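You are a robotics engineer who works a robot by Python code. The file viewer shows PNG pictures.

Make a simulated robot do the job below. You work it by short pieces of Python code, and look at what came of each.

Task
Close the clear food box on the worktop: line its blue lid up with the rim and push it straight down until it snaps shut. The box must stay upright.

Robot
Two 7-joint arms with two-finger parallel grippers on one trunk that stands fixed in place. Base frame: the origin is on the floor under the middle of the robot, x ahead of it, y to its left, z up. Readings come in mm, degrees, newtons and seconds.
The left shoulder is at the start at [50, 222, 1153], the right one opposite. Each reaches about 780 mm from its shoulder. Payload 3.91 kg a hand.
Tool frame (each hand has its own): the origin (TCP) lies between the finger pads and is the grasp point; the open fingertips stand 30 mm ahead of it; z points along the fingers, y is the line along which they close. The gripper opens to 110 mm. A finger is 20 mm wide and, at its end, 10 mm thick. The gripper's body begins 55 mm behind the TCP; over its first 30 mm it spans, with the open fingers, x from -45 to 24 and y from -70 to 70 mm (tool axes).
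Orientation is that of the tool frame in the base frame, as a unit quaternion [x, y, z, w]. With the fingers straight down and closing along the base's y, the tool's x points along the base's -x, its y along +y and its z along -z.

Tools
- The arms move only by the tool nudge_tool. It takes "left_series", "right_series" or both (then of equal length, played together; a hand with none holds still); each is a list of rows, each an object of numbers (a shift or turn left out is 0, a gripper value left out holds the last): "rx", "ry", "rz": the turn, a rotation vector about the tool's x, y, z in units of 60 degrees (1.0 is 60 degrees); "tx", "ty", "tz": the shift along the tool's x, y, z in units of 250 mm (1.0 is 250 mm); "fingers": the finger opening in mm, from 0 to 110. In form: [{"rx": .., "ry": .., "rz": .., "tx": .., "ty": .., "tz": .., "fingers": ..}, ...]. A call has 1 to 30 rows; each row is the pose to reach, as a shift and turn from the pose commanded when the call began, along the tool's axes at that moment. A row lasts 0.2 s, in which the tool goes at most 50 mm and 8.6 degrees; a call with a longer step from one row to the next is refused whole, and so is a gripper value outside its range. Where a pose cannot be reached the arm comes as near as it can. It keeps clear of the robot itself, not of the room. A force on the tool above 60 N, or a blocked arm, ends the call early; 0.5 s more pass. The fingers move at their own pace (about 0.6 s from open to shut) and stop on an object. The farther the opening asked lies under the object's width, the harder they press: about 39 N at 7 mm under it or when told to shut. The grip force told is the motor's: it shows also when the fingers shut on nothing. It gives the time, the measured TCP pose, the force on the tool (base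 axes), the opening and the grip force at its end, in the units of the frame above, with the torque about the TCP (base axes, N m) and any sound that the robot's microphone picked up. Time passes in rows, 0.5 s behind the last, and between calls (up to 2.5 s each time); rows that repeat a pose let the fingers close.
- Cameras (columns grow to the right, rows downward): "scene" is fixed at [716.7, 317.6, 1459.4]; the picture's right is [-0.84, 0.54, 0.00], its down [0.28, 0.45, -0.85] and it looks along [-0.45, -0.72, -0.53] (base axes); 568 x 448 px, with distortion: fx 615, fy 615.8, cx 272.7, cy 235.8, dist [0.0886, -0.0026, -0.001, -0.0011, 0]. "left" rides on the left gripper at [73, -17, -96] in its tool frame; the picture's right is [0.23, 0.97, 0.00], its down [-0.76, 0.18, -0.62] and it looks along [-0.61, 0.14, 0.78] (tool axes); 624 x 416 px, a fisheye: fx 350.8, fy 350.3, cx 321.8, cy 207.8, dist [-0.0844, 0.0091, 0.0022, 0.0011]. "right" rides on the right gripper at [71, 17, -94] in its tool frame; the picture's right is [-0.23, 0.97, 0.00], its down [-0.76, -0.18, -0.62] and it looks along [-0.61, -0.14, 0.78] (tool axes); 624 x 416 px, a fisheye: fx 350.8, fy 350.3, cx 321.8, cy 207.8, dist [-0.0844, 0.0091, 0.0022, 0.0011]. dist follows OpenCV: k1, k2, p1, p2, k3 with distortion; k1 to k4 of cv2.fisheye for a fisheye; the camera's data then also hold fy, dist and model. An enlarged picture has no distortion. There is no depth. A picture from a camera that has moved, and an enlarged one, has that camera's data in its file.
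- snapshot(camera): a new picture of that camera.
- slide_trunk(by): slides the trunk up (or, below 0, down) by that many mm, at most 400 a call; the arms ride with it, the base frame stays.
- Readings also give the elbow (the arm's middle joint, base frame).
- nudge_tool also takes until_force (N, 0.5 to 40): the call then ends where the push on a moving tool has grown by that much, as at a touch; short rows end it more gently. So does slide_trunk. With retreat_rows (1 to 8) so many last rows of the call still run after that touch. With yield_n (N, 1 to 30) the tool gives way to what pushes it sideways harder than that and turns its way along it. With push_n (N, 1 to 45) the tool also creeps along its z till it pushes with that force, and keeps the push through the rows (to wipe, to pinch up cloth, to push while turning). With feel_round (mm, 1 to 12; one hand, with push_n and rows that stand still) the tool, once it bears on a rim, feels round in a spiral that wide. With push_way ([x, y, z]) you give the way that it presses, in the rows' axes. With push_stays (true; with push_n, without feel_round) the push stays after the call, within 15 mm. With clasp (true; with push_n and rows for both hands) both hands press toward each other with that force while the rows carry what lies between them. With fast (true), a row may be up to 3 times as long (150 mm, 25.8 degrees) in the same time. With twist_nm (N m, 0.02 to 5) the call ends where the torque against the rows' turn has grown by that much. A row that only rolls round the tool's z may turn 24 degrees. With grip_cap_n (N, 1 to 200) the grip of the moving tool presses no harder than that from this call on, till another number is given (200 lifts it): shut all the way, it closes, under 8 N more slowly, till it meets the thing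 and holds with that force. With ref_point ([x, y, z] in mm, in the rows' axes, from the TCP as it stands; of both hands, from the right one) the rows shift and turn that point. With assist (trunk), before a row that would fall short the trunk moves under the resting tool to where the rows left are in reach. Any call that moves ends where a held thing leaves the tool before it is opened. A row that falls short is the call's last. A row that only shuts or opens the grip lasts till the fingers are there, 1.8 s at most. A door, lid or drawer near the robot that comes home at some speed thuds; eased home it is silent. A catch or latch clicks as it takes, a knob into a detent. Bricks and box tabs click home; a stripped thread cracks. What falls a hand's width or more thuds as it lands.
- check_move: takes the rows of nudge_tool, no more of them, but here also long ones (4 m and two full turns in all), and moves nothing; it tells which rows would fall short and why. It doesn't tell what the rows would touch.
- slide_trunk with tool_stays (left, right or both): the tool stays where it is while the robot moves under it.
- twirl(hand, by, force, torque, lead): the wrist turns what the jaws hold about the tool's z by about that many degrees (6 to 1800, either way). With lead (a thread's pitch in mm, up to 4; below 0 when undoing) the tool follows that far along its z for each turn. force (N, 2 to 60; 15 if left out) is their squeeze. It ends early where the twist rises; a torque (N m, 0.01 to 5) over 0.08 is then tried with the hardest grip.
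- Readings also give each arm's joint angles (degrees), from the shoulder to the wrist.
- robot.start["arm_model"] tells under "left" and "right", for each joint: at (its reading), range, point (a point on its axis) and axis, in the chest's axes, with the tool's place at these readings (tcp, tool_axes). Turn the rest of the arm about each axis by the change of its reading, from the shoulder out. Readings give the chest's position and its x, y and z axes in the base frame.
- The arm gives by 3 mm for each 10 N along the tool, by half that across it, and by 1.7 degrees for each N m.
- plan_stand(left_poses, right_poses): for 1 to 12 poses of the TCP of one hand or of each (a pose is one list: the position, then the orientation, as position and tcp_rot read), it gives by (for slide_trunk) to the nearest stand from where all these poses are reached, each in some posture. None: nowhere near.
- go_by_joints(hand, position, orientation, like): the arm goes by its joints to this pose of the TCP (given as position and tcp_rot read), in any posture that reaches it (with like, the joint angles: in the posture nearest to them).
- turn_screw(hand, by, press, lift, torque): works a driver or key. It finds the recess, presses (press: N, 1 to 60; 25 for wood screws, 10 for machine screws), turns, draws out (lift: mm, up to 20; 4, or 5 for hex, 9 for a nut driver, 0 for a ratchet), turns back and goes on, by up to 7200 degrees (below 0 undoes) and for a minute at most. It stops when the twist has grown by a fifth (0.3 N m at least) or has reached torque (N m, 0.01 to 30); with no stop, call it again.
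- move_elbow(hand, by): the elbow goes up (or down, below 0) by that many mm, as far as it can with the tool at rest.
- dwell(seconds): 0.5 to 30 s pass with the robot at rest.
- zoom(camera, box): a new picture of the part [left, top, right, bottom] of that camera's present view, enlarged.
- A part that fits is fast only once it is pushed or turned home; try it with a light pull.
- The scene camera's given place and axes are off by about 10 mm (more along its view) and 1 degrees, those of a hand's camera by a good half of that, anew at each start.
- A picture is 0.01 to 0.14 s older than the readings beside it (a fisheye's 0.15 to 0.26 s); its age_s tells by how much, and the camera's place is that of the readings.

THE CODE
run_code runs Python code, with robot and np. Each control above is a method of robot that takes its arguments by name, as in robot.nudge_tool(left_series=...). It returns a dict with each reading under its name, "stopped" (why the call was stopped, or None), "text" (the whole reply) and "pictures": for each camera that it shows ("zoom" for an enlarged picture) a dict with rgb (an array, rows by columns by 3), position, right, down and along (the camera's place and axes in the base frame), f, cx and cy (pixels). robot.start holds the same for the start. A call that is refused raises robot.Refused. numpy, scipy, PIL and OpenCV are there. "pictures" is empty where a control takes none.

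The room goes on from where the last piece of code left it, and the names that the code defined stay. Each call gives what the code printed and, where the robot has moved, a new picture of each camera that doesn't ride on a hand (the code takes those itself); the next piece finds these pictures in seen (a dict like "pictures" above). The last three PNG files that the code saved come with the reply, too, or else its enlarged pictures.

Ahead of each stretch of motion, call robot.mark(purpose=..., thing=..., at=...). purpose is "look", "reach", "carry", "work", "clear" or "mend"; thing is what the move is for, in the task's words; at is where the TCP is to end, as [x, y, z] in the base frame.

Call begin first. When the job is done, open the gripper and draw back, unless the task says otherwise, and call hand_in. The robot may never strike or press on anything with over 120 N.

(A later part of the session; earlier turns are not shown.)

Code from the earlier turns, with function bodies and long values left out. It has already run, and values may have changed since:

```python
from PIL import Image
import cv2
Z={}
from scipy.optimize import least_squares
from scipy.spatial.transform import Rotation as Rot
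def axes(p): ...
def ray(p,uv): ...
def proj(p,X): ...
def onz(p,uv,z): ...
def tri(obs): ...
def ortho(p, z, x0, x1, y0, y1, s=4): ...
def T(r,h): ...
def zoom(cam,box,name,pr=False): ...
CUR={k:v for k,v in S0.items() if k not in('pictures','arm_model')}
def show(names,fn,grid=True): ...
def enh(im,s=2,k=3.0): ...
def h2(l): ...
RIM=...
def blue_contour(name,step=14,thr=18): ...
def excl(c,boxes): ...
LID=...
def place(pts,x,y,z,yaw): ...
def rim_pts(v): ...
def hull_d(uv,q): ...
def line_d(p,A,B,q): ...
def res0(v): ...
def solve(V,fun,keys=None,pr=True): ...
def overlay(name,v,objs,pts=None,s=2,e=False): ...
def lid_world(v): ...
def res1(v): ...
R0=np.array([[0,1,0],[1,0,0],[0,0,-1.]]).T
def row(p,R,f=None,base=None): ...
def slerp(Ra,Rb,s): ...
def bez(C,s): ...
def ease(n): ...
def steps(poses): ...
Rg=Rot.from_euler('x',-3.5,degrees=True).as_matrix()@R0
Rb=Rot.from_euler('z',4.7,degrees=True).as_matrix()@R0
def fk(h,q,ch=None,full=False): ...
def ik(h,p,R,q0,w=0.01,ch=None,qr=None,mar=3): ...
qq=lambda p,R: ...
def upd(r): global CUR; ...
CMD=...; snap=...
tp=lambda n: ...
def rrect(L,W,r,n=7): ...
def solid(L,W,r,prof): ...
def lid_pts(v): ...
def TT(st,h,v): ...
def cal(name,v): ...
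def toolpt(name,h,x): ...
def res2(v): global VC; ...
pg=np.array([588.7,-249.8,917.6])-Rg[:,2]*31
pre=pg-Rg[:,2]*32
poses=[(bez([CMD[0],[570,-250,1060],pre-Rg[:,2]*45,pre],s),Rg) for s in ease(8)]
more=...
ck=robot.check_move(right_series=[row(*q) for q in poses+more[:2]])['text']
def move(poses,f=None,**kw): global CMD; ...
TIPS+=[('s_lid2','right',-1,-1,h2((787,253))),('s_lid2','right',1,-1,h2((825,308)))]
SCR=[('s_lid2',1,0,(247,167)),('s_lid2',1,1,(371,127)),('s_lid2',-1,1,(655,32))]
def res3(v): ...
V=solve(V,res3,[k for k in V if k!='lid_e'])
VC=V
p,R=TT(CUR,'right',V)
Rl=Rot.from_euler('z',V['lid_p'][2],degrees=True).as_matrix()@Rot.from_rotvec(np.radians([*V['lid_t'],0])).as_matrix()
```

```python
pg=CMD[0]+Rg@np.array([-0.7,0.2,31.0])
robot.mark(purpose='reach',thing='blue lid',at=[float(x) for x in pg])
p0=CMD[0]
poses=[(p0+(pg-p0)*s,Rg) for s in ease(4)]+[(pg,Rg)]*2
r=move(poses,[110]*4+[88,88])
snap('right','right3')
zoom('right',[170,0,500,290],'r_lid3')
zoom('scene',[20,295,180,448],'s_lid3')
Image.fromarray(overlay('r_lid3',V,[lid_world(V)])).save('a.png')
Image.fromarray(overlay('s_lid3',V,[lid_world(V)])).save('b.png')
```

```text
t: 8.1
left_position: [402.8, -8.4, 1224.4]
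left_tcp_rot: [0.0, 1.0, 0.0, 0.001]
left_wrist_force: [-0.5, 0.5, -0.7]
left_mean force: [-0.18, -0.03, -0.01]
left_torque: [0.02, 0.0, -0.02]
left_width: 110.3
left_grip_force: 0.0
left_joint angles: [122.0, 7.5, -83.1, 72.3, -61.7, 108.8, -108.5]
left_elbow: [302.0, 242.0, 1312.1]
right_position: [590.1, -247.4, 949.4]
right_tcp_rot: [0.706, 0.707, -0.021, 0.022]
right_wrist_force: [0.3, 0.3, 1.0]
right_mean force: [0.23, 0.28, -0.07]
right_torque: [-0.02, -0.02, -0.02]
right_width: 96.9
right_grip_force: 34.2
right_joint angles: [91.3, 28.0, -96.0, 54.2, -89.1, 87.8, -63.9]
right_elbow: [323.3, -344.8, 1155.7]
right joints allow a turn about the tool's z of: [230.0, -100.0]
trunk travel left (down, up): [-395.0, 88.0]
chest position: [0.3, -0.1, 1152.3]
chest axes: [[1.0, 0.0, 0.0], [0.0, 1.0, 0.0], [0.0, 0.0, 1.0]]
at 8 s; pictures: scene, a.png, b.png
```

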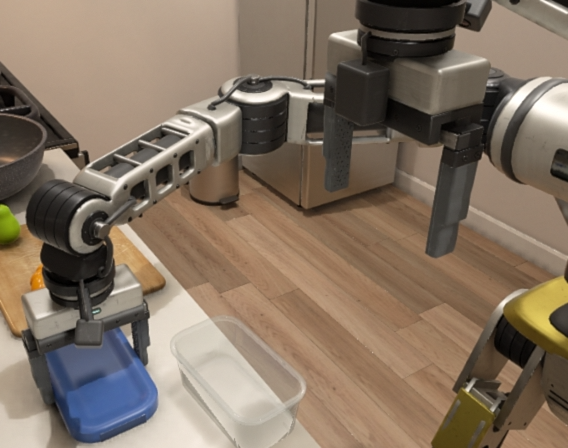

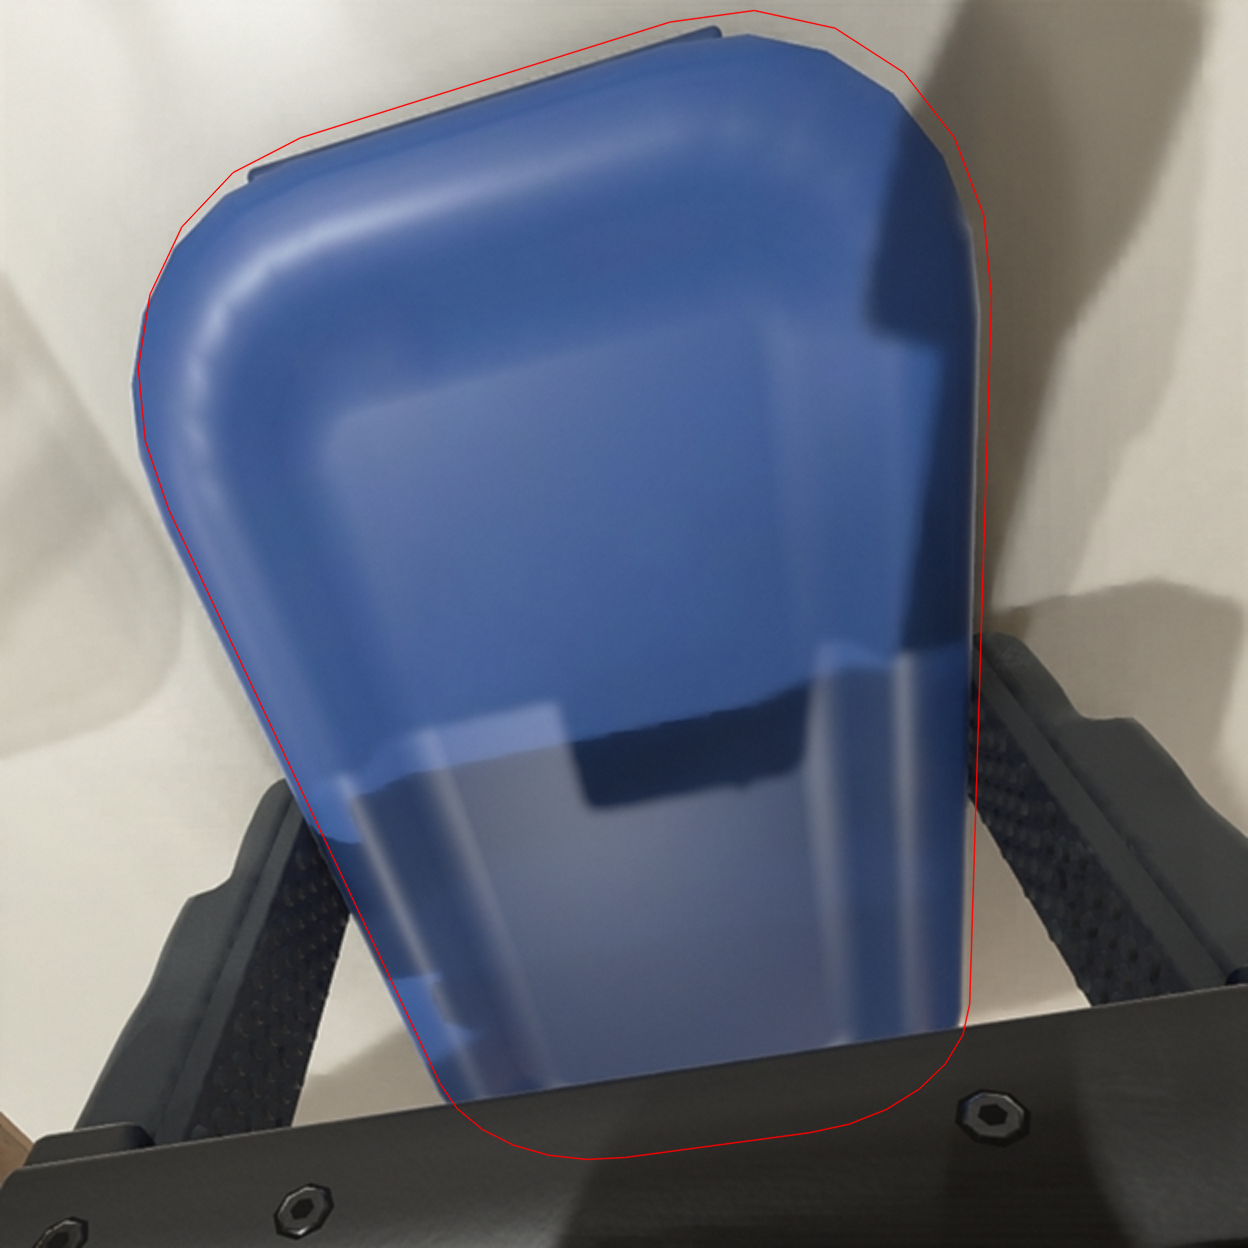

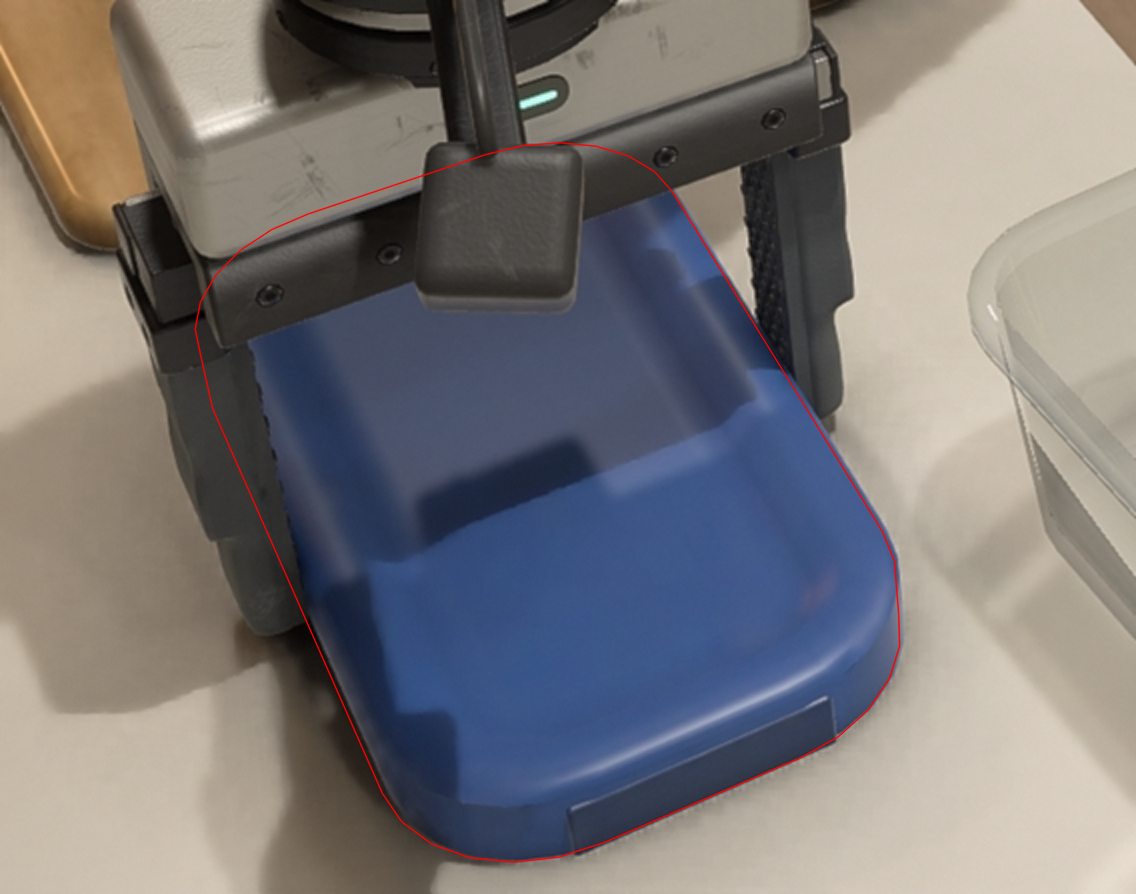

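```python
Rb=Rot.from_euler('z',4.6,degrees=True).as_matrix()@R0
hov=np.array([469.1,-135.4,1028.])
p0=CMD[0]
poses=[(bez([p0,p0+[0,0,90],p0+[0,0,130],hov+[15,-15,40],hov],s),slerp(Rg,Rb,np.clip((s-0.1)/0.75,0,1))) for s in ease(14)]
print(steps(poses))
Lt=lid_pts(V)@R0+[0,0,30]   # lid in tool axes
B=place(rim_pts(V),*V['rim_p'])
for p,R in poses:
    W=p+Lt@R.T; print(p.round(0),'gap xy',round(max(hull_d(B[:,:2],W[:,:2]).min(),-1),1),'bottom',round(W[:,2].min()))
ck=robot.check_move(right_series=[row(*q) for q in poses])['text'];print(ck)
if 'short' not in ck:
    robot.mark(purpose='carry',thing='blue lid',at=[float(x) for x in hov])
    r=move(poses,80)
    snap('right','right4');snap('left','left4')
    zoom('scene',[150,270,325,448],'s_4')
    zoom('left',[110,30,285,170],'l_4')
    zoom('right',[170,0,500,290],'r_4')
    for n,f in zip(['s_4','l_4','r_4'],'abc'): Image.fromarray(overlay(n,V,[])).save(f+'.png')
```

```text
(np.float64(28.395206519837128), np.float64(0.8200360422639229))
[ 589. -249.  955.] gap xy 22.0 bottom 920
[ 589. -248.  969.] gap xy 22.0 bottom 933
[ 588. -248.  988.] gap xy 21.3 bottom 953
[ 586. -246. 1009.] gap xy 18.6 bottom 975
[ 581. -241. 1029.] gap xy 12.4 bottom 995
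[ 571. -231. 1045.] gap xy 2.3 bottom 1012
[ 555. -217. 1055.] gap xy -1 bottom 1023
[ 536. -199. 1060.] gap xy -1 bottom 1028
[ 515. -179. 1058.] gap xy -1 bottom 1027
[ 497. -162. 1052.] gap xy -1 bottom 1022
[ 482. -148. 1044.] gap xy -1 bottom 1014
[ 474. -140. 1036.] gap xy -1 bottom 1006
[ 470. -136. 1030.] gap xy -1 bottom 1000
[ 469. -135. 1028.] gap xy -1 bottom 998
every row is in reach
t: 11.2
left_position: [402.8, -8.4, 1224.4]
left_tcp_rot: [0.0, 1.0, 0.0, 0.001]
left_wrist_force: [0.4, 0.3, -0.5]
left_torque: [-0.02, 0.02, 0.01]
left_width: 110.3
left_grip_force: 0.1
left_joint angles: [122.0, 7.5, -83.1, 72.3, -61.7, 108.8, -108.5]
left_elbow: [302.0, 242.0, 1312.1]
right_position: [468.3, -135.7, 1027.4]
right_tcp_rot: [0.679, 0.734, -0.001, -0.001]
right_wrist_force: [-0.4, -0.2, -0.9]
right_torque: [0.05, 0.03, 0.0]
right_width: 96.9
right_grip_force: 34.3
right_joint angles: [99.9, 33.7, -91.5, 92.5, -81.6, 93.8, -35.5]
right_elbow: [305.9, -369.5, 1197.2]
right joints allow a turn about the tool's z of: [210.0, -130.0]
trunk travel left (down, up): [-395.0, 88.0]
chest position: [0.3, -0.1, 1152.3]
chest axes: [[1.0, 0.0, 0.0], [0.0, 1.0, 0.0], [0.0, 0.0, 1.0]]
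at 11 s; pictures: scene, a.png, b.png, c.png
```

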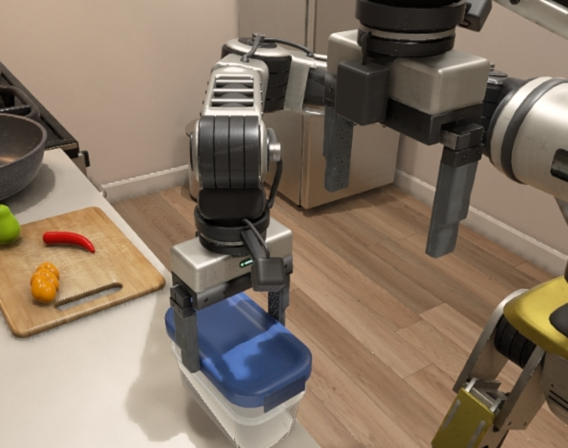

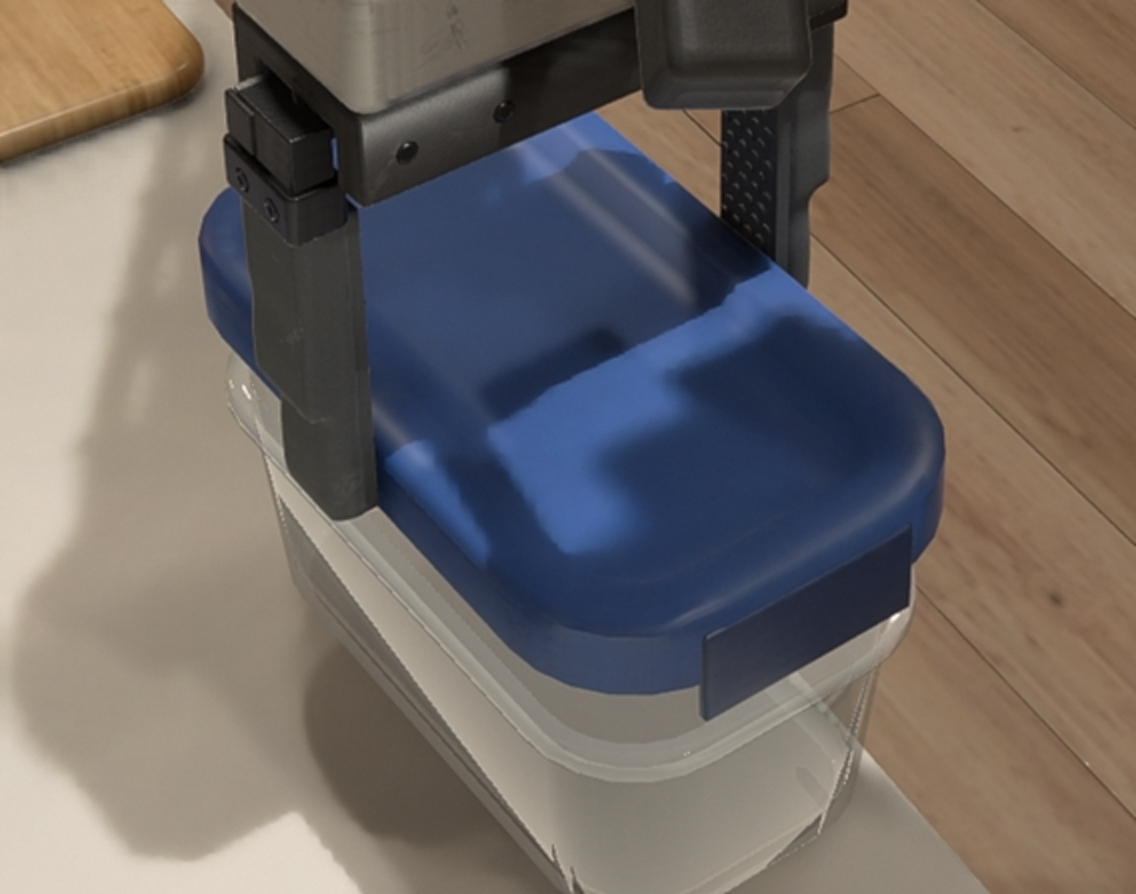

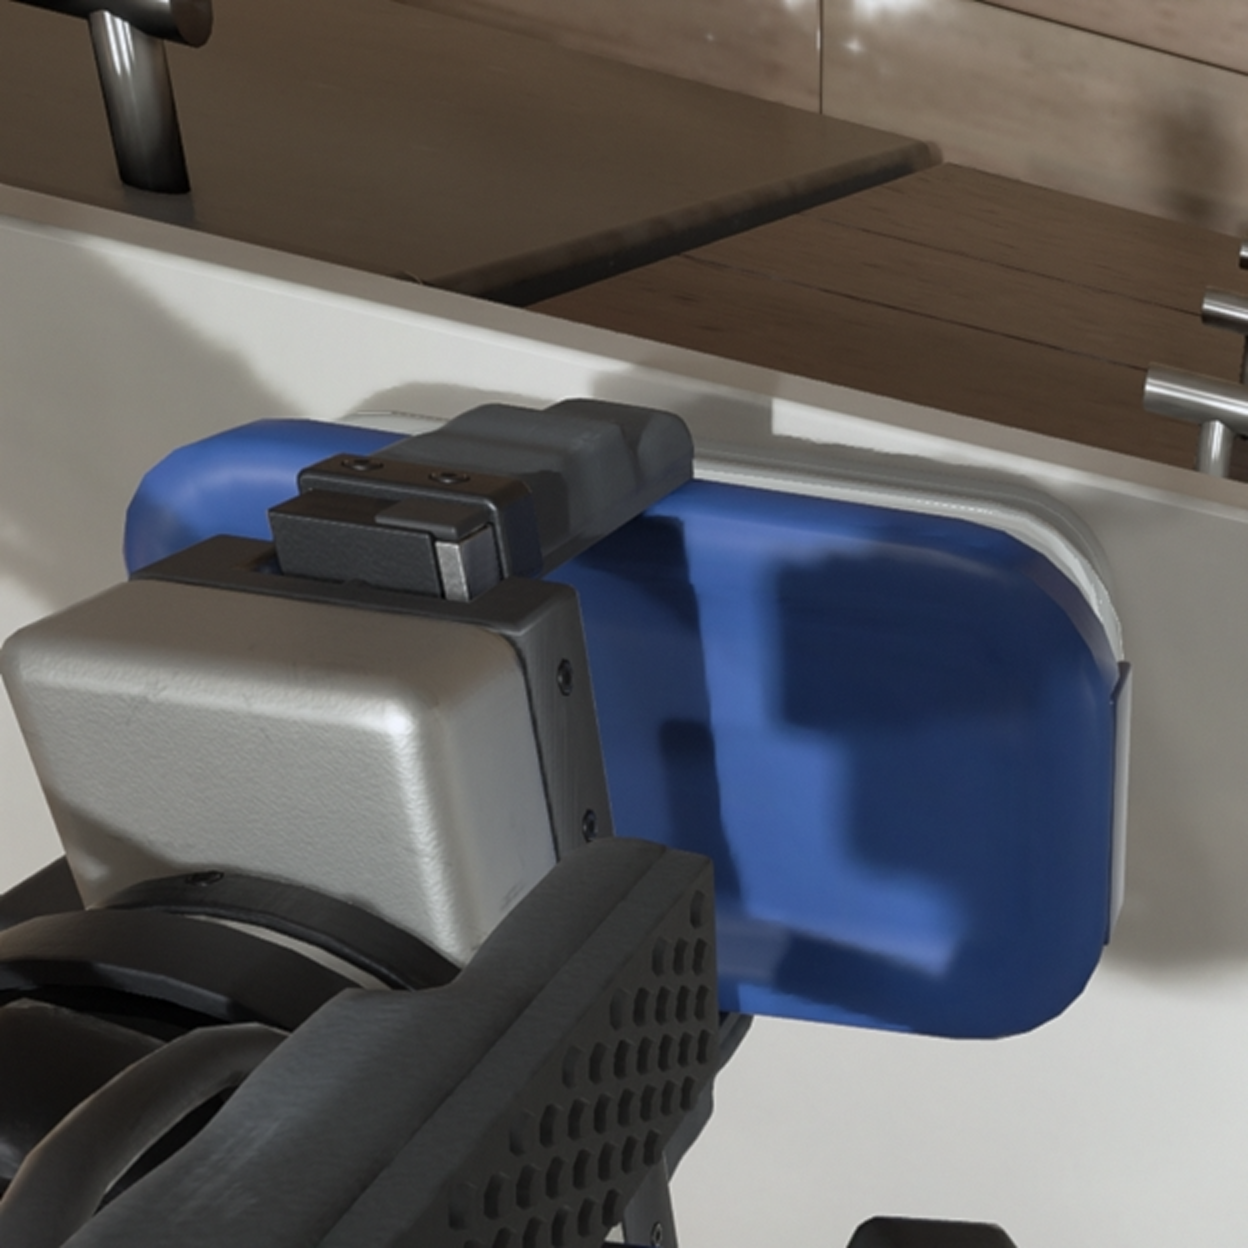

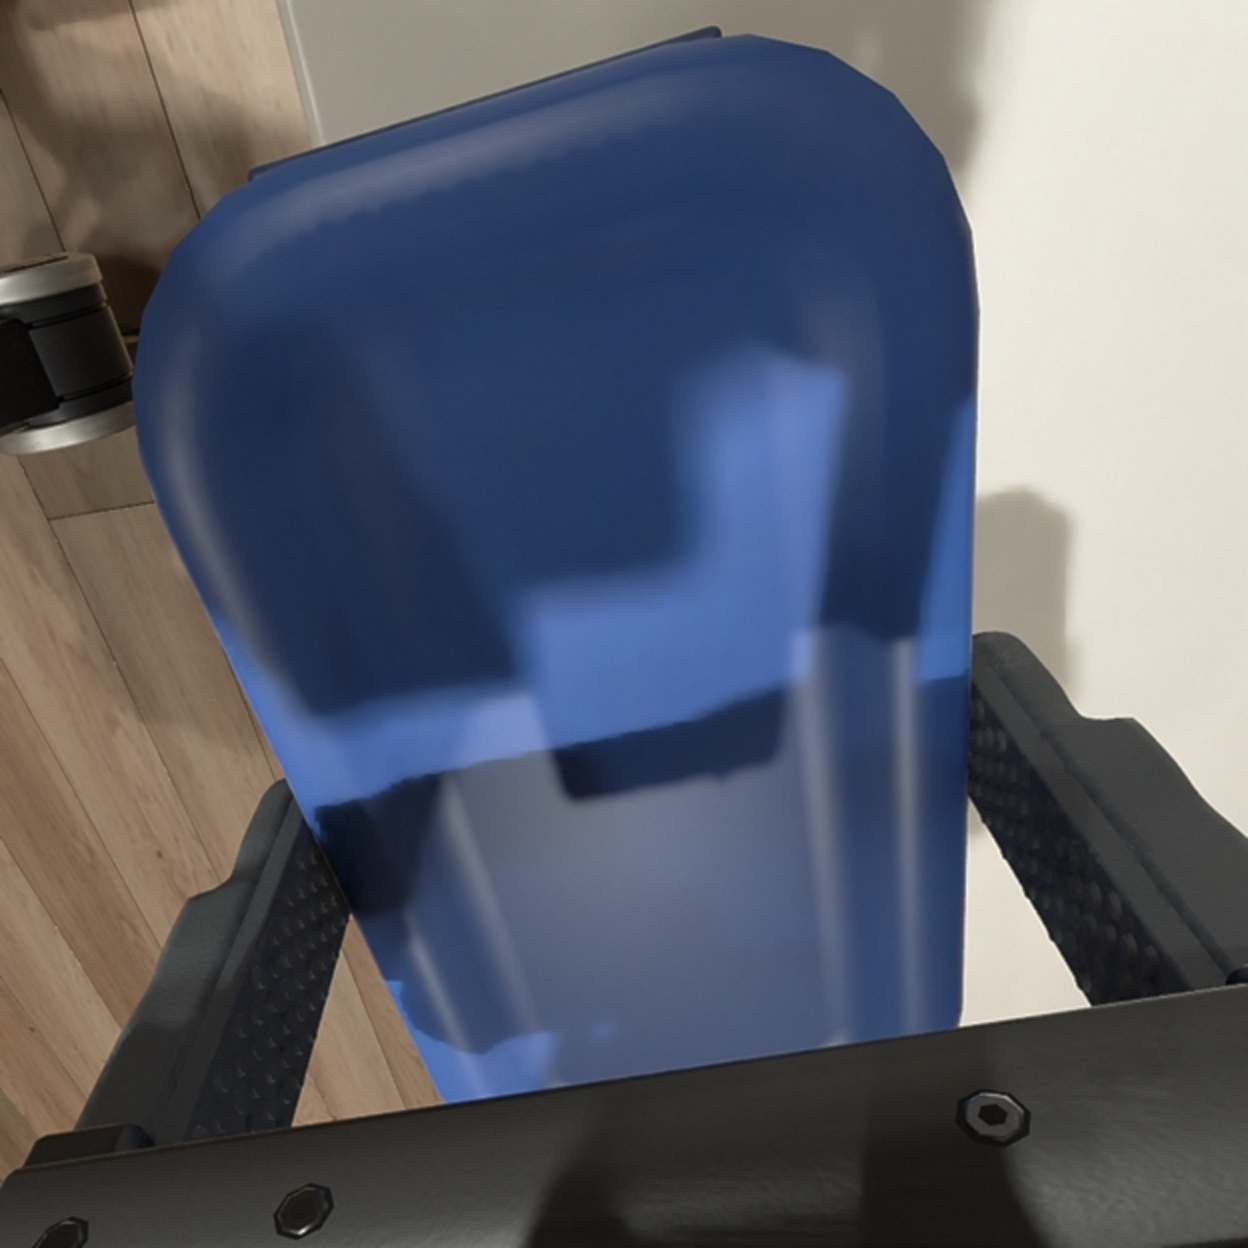

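```python
zoom('left',[120,35,275,150],'l_box4')
def shift(a,b,box):
    l,t,r_,bt=box; g=lambda n:cv2.cvtColor(Z[n]['rgb'][t:bt,l:r_],cv2.COLOR_RGB2GRAY).astype(np.float32)
    W=np.eye(2,3,dtype=np.float32); cc,W=cv2.findTransformECC(g(a),g(b),W,cv2.MOTION_TRANSLATION); return W[:,2],round(cc,2)
for bx in [(0,10,90,110),(390,5,500,80),(570,150,624,220)]: print(shift('l_box','l_box4',bx))
def asleft0(n):
    for k in('position','right','down','along','st'): Z[n][k]=Z['l_box'][k]
asleft0('l_4')
C4={'s_4':excl(blue_contour('s_4',thr=8),[(118,0,192,300),(150,0,300,110),(345,275,460,370),(355,100,408,150)]),
    'l_4':excl(blue_contour('l_4',thr=14),[(195,0,372,624),(70,255,200,624),(550,325,624,478)]),
    'r_4':excl(blue_contour('r_4',step=25),[(120,0,365,92),(0,505,624,624)])}
def lid6(v,x): return lid_pts(v)@(Rot.from_euler('z',x[5],degrees=True)*Rot.from_rotvec(np.radians([x[3],x[4],0]))).as_matrix().T+x[:3]
def fitlid(C,x0):
    s=least_squares(lambda x:np.concatenate([hull_d(proj(cal(n,V),lid6(V,x)),q) for n,q in C.items()]),x0,loss='soft_l1',f_scale=0.7)
    print(list(C),s.x,'+-',np.sqrt(np.diag(np.linalg.pinv(s.jac.T@s.jac))),'rms',np.sqrt(np.mean(s.fun**2)).round(2)); return s.x
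x0=np.array([469,-136,998,0,0,4.6])
for ks in (['s_4'],['r_4'],['s_4','l_4']): x4=fitlid({k:C4[k] for k in ks},x0)
print('rim',V['rim_p'])
for n,f in zip(['s_4','l_4'],'ab'): Image.fromarray(overlay(n,V,[lid6(V,x4),B],C4[n])).save(f+'.png')
```

```text
(array([-0.39, -0.23], dtype=float32), 0.95)
(array([-0.02,  0.21], dtype=float32), 1.0)
(array([ 0.04, -0.08], dtype=float32), 1.0)
['s_4'] [ 466.61 -139.46  994.27   -0.61    1.08    4.73] +- [0.74 1.36 1.25 0.34 0.45 0.28] rms 0.33
['r_4'] [ 468.11 -135.31  996.2     1.08    0.18    4.67] +- [0.12 0.13 0.4  0.5  0.88 0.18] rms 2.95
['s_4', 'l_4'] [ 469.28 -136.23  998.79   -0.55    0.32    4.41] +- [0.08 0.17 0.19 0.22 0.29 0.1 ] rms 6.02
rim [ 469.08 -136.17  974.57    4.62]
at 11 s; pictures: a.png, b.png
```

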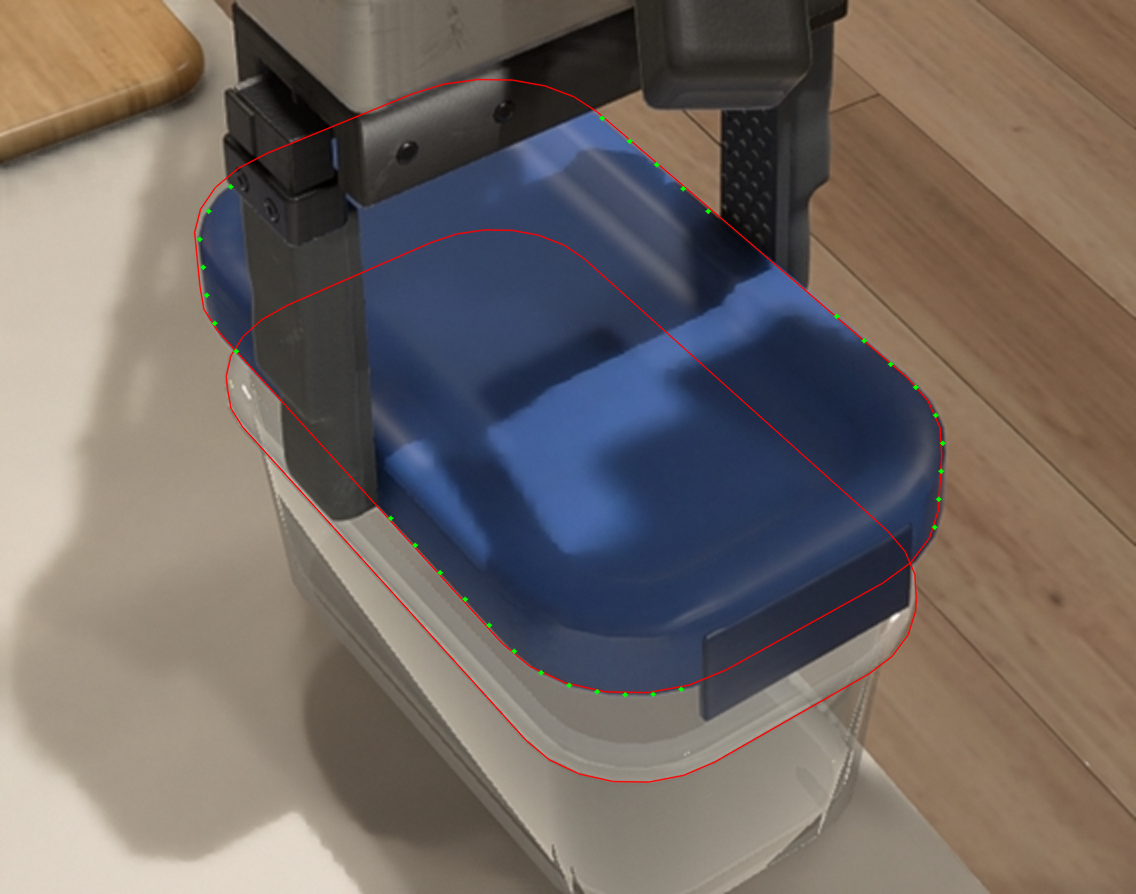

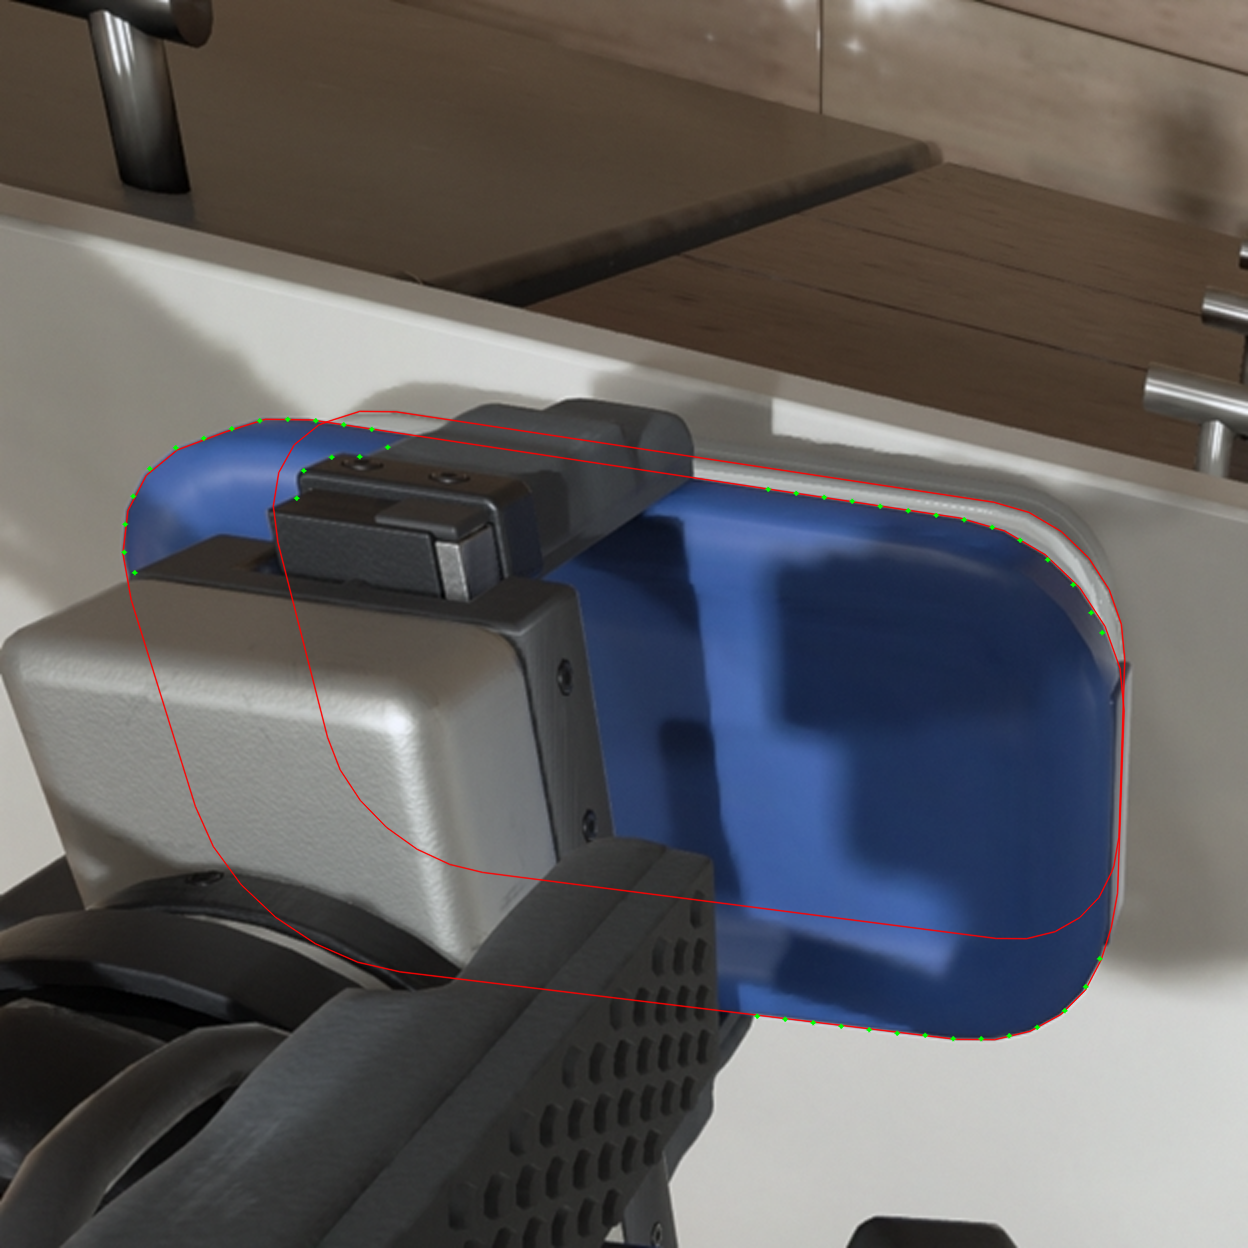

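```python
p0=CMD[0]
Rb=Rot.from_euler('z',4.7,degrees=True).as_matrix()@R0
ds=[3,8,13,18,22,25,27,29,31,32.5,34,35.5,37,38.5,40]
poses=[(p0+[-0.1,0,-d],Rb) for d in ds]
robot.mark(purpose='carry',thing='blue lid',at=[469.0,-135.4,994.0])
r=move(poses,until_force=4)
def look(i):
    zoom('scene',[150,270,325,448],f's_{i}'); zoom('left',[110,30,285,170],f'l_{i}'); asleft0(f'l_{i}'); zoom('right',[170,0,500,290],f'r_{i}')
    for n,f in zip([f's_{i}',f'l_{i}',f'r_{i}'],'abc'): Image.fromarray(overlay(n,V,[])).save(f+'.png')
look(5)
```

```text
t: 13.3
left_position: [402.7, -8.3, 1224.4]
left_tcp_rot: [0.0, 1.0, 0.0, 0.001]
left_wrist_force: [0.3, -0.4, 0.7]
left_torque: [0.01, 0.0, 0.02]
left_width: 110.3
left_grip_force: 0.1
left_joint angles: [122.0, 7.5, -83.1, 72.3, -61.7, 108.8, -108.5]
left_elbow: [302.0, 242.0, 1312.1]
right_position: [469.3, -135.8, 1005.3]
right_tcp_rot: [0.679, 0.734, 0.0, 0.003]
right_wrist_force: [-0.4, 0.7, 1.2]
right_torque: [-0.08, -0.09, 0.0]
right_width: 96.9
right_grip_force: 34.5
right_joint angles: [97.7, 34.1, -92.6, 93.6, -83.9, 91.4, -35.1]
right_elbow: [306.2, -371.1, 1187.1]
right joints allow a turn about the tool's z of: [210.0, -130.0]
trunk travel left (down, up): [-395.0, 88.0]
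chest position: [0.2, 0.0, 1152.3]
chest axes: [[1.0, 0.0, 0.0001], [0.0, 1.0, -0.0001], [-0.0001, 0.0001, 1.0]]
stopped in row 8 (right hand): the force on the tool changed by as much as was asked; the commanded pose now lies on the row's line, as far along as the tool got
at 13 s; pictures: scene, a.png, b.png, c.png
```

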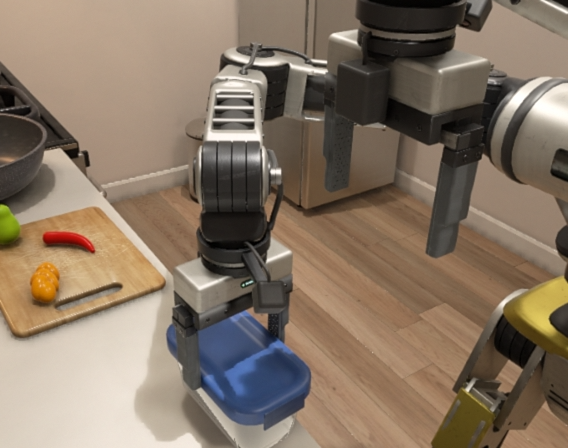

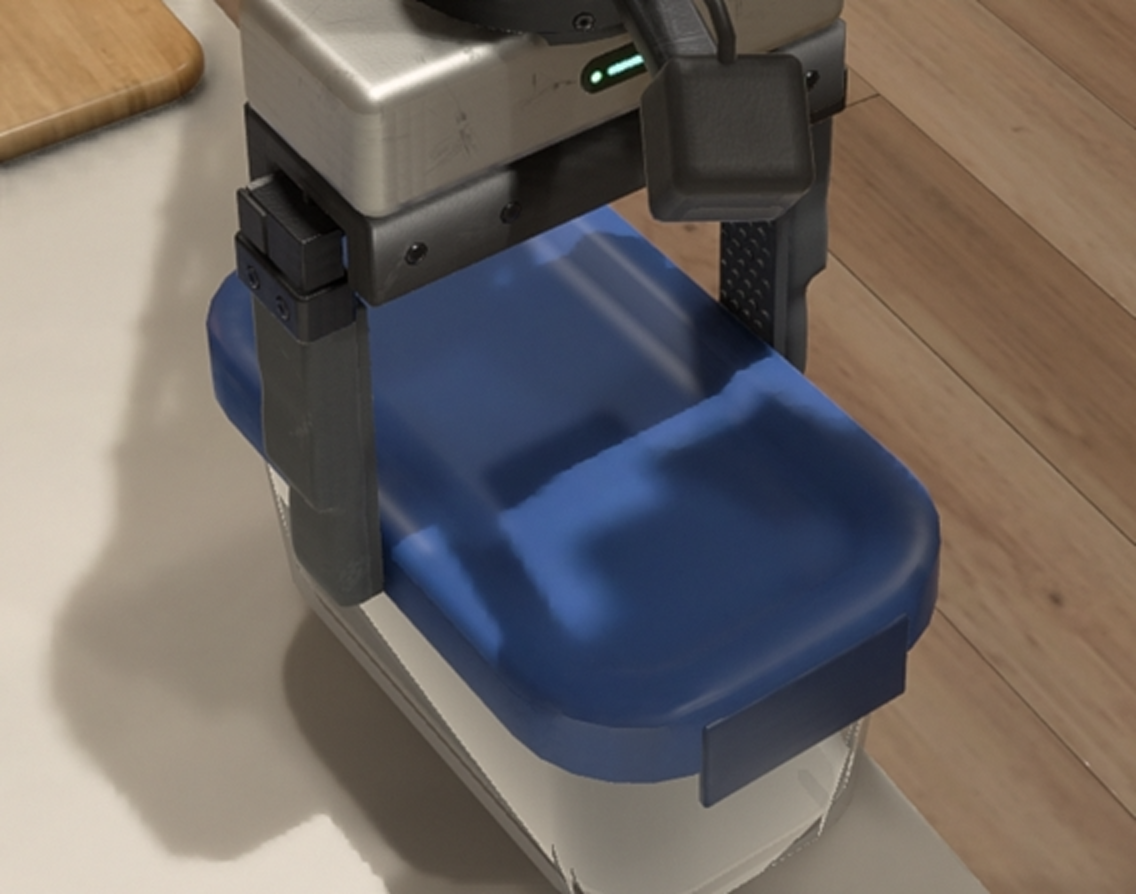

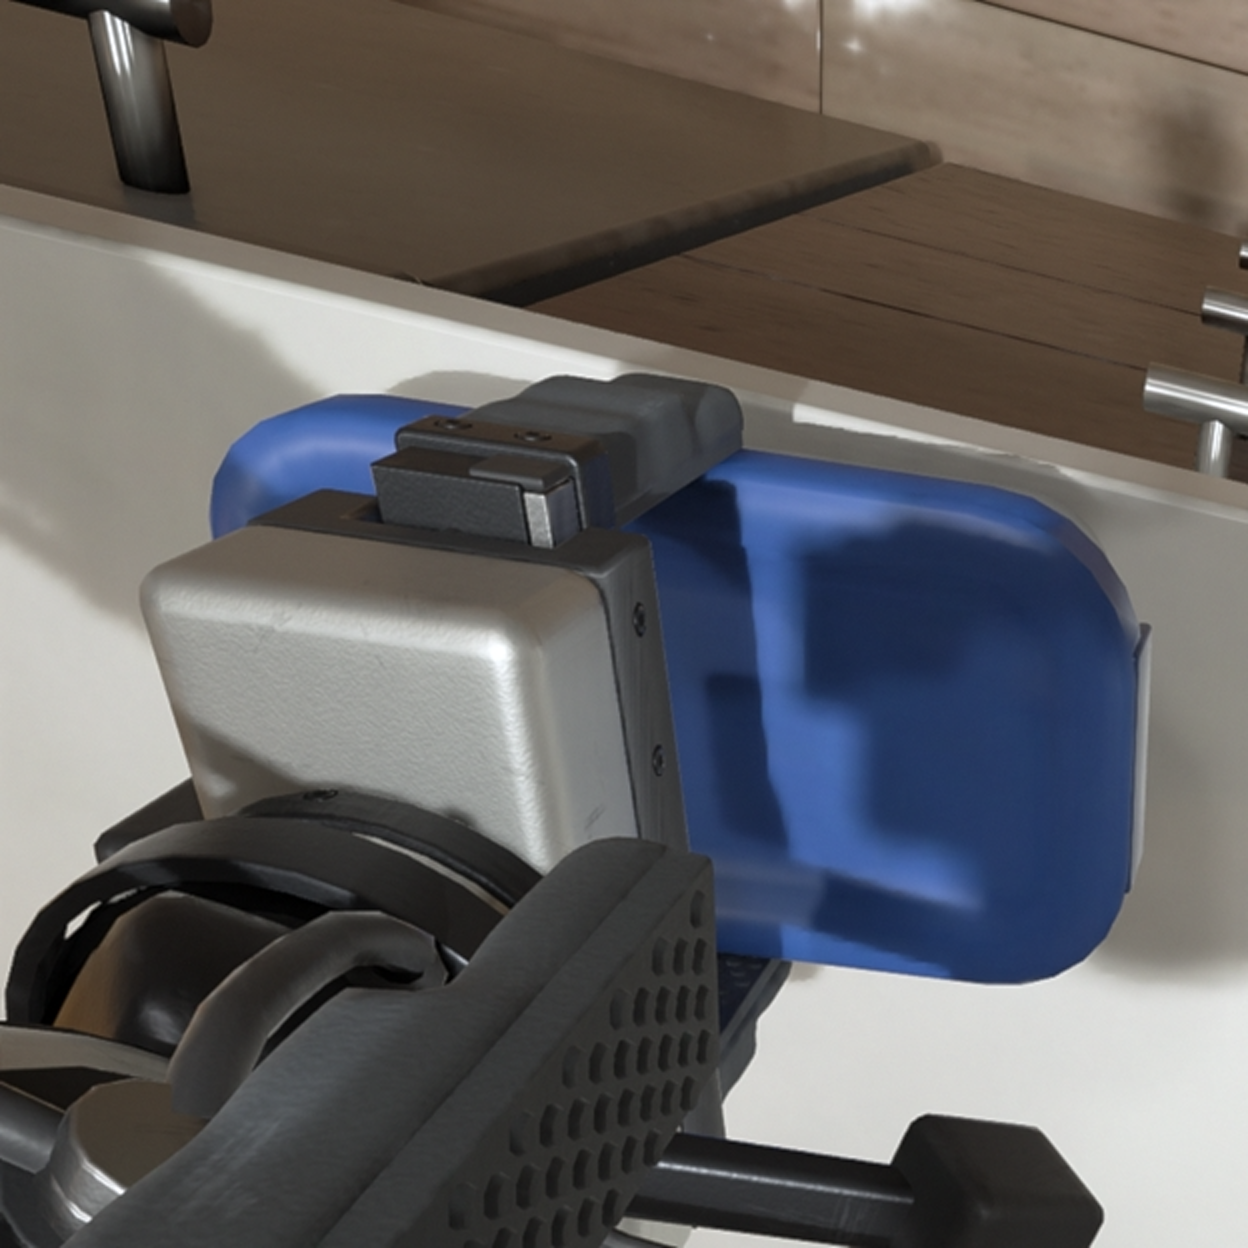

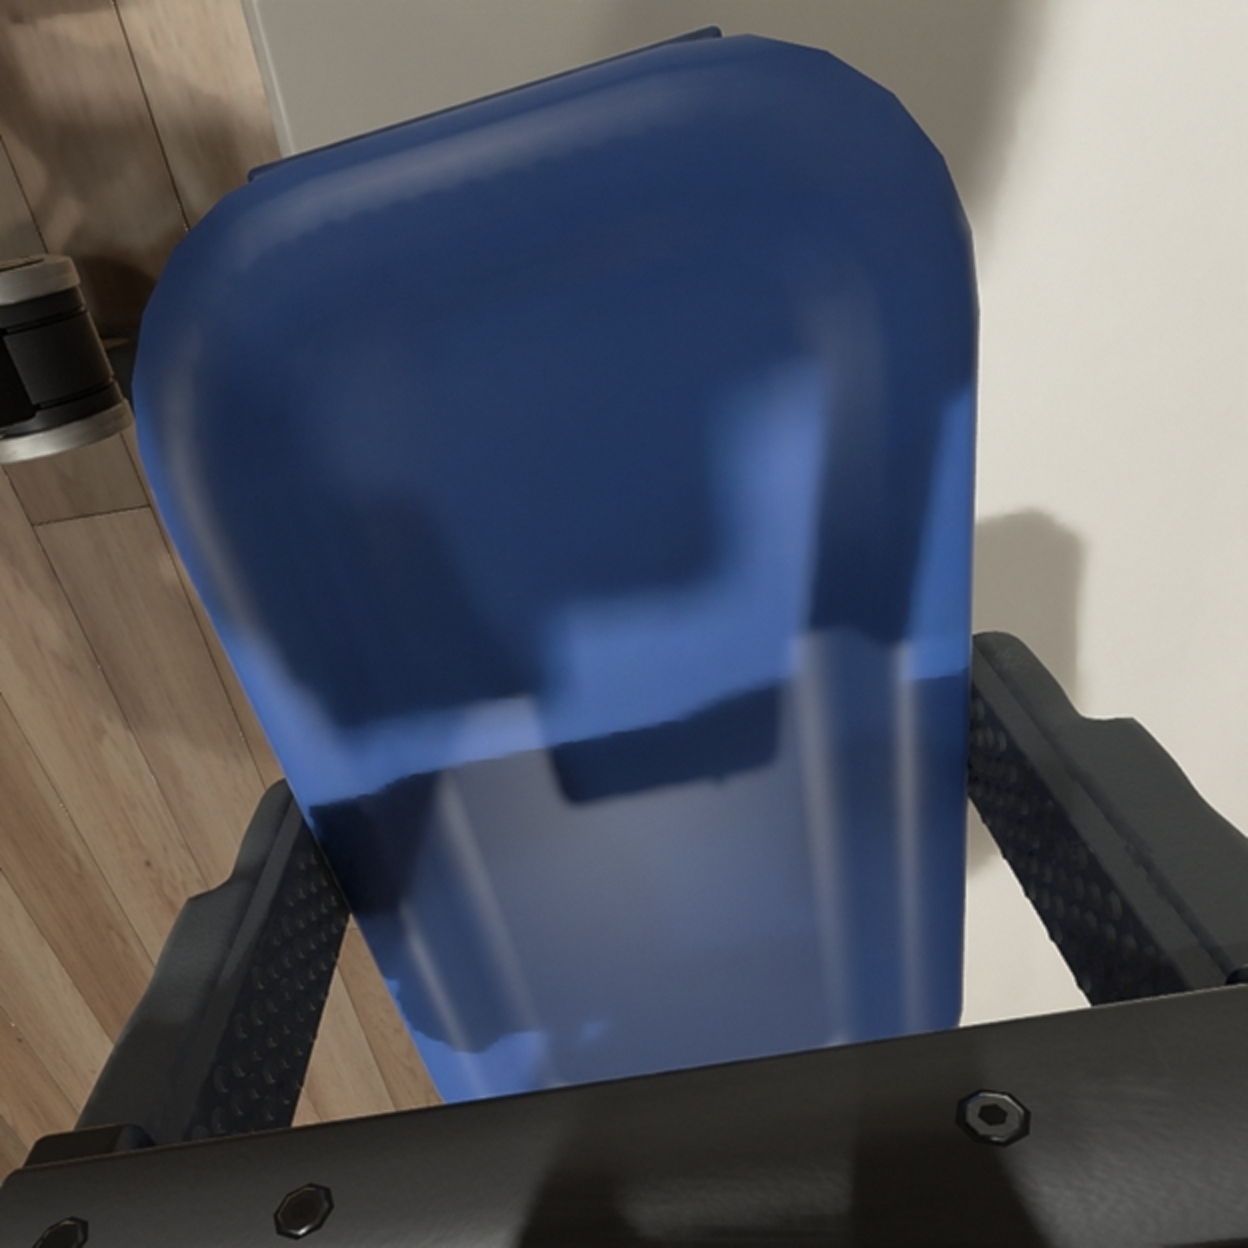

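```python
def autofit(i,x0,pr=True):
    C={f's_{i}':blue_contour(f's_{i}',step=5,thr=6),f'l_{i}':blue_contour(f'l_{i}',step=5,thr=14)}
    x=np.array(x0,float)
    for tol in (8,3,1.5):
        D={n:q[np.abs(hull_d(proj(cal(n,V),lid6(V,x)),q))<tol] for n,q in C.items()}
        s=least_squares(lambda y:np.concatenate([hull_d(proj(cal(n,V),lid6(V,y[:6])),q)+y[6+j] for j,(n,q) in enumerate(D.items())]+[y[6:]/1.0]),np.r_[x,0,0],loss='soft_l1',f_scale=0.5); x=s.x[:6]
    print(i,s.x,[len(q) for q in D.values()],np.sqrt(np.mean(s.fun**2)).round(2)); return x
x4=autofit(4,x4); x5=autofit(5,x4-[0,0,22,0,0,0]); print(V['rim_p'])
for bx in [(262,410,300,446),(385,375,440,440),(130,255,165,310)]: print(shift('s_4','s_5',bx))
zoom('scene',[170,360,280,448],'s_5b');zoom('scene',[215,370,315,448],'s_5c')
Image.fromarray(enh(Z['s_5b']['rgb'],2,2)).save('a.png');Image.fromarray(enh(Z['s_5c']['rgb'],2,2)).save('b.png')
```

```text
4 [ 469.33 -136.54  998.91   -0.4    -0.65    4.43   -0.46    0.34] [76, 127] 0.51
5 [ 468.82 -135.69  975.13   -0.53    0.85    4.69    0.86   -0.14] [99, 128] 0.57
[ 469.08 -136.17  974.57    4.62]
(array([-0.12,  0.49], dtype=float32), 0.96)
(array([1.32, 0.31], dtype=float32), 0.69)
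Traceback (most recent call last):
  File "code26", line 10, in <module>
    for bx in [(262,410,300,446),(385,375,440,440),(130,255,165,310)]: print(shift('s_4','s_5',bx))
                                                                             ~~~~~^^^^^^^^^^^^^^^^
  File "code24", line 5, in shift
    W=np.eye(2,3,dtype=np.float32); cc,W=cv2.findTransformECC(g(a),g(b),W,cv2.MOTION_TRANSLATION); return W[:,2],round(cc,2)
                                         ~~~~~~~~~~~~~~~~~~~~^^^^^^^^^^^^^^^^^^^^^^^^^^^^^^^^^^^^
cv2.error: OpenCV(4.12.0) /io/opencv/modules/video/src/ecc.cpp:574: error: (-7:Iterations do not converge) NaN encountered. in function 'findTransformECC'
at 13 s; pictures: none, as the robot has not moved
```

```python
robot.mark(purpose='work',thing='blue lid',at=[469.0,-135.5,997.0])
r=upd(robot.nudge_tool(right_series=[{'tz':0.0}]*8,push_n=35))
CMD=list(T(r,'right'))
look(6)
x6=autofit(6,x5+[0,0,r['right_position'][2]-1005.3,0,0,0])
```

```text
t: 15.1
left_position: [401.3, -9.9, 1224.9]
left_tcp_rot: [0.0, 1.0, 0.0, 0.001]
left_wrist_force: [0.0, -0.9, 0.5]
left_mean force: [0.06, -0.07, 0.07]
left_torque: [-0.02, 0.02, -0.01]
left_width: 110.3
left_grip_force: 0.0
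left_joint angles: [121.9, 7.6, -83.1, 72.4, -61.7, 108.7, -108.5]
left_elbow: [302.3, 242.0, 1313.1]
right_position: [469.2, -135.6, 998.7]
right_tcp_rot: [0.679, 0.734, 0.008, 0.008]
right_wrist_force: [-1.8, -3.7, 34.2]
right_mean force: [-1.67, -1.97, 23.28]
right_torque: [-0.09, -0.14, 0.03]
right_width: 96.9
right_grip_force: 35.2
right_joint angles: [96.6, 34.5, -92.7, 94.3, -85.4, 89.9, -34.8]
right_elbow: [304.4, -373.7, 1182.2]
right joints allow a turn about the tool's z of: [210.0, -130.0]
trunk travel left (down, up): [-395.0, 88.0]
chest position: [-1.9, -0.8, 1152.5]
chest axes: [[1.0, 0.0, 0.003], [0.0, 1.0, -0.0004], [-0.003, 0.0004, 1.0]]
6 [ 470.11 -134.46  971.32   -3.44   -2.39    4.47    0.99    0.82] [87, 59] 0.48
at 15 s; pictures: scene, a.png, b.png, c.png
```

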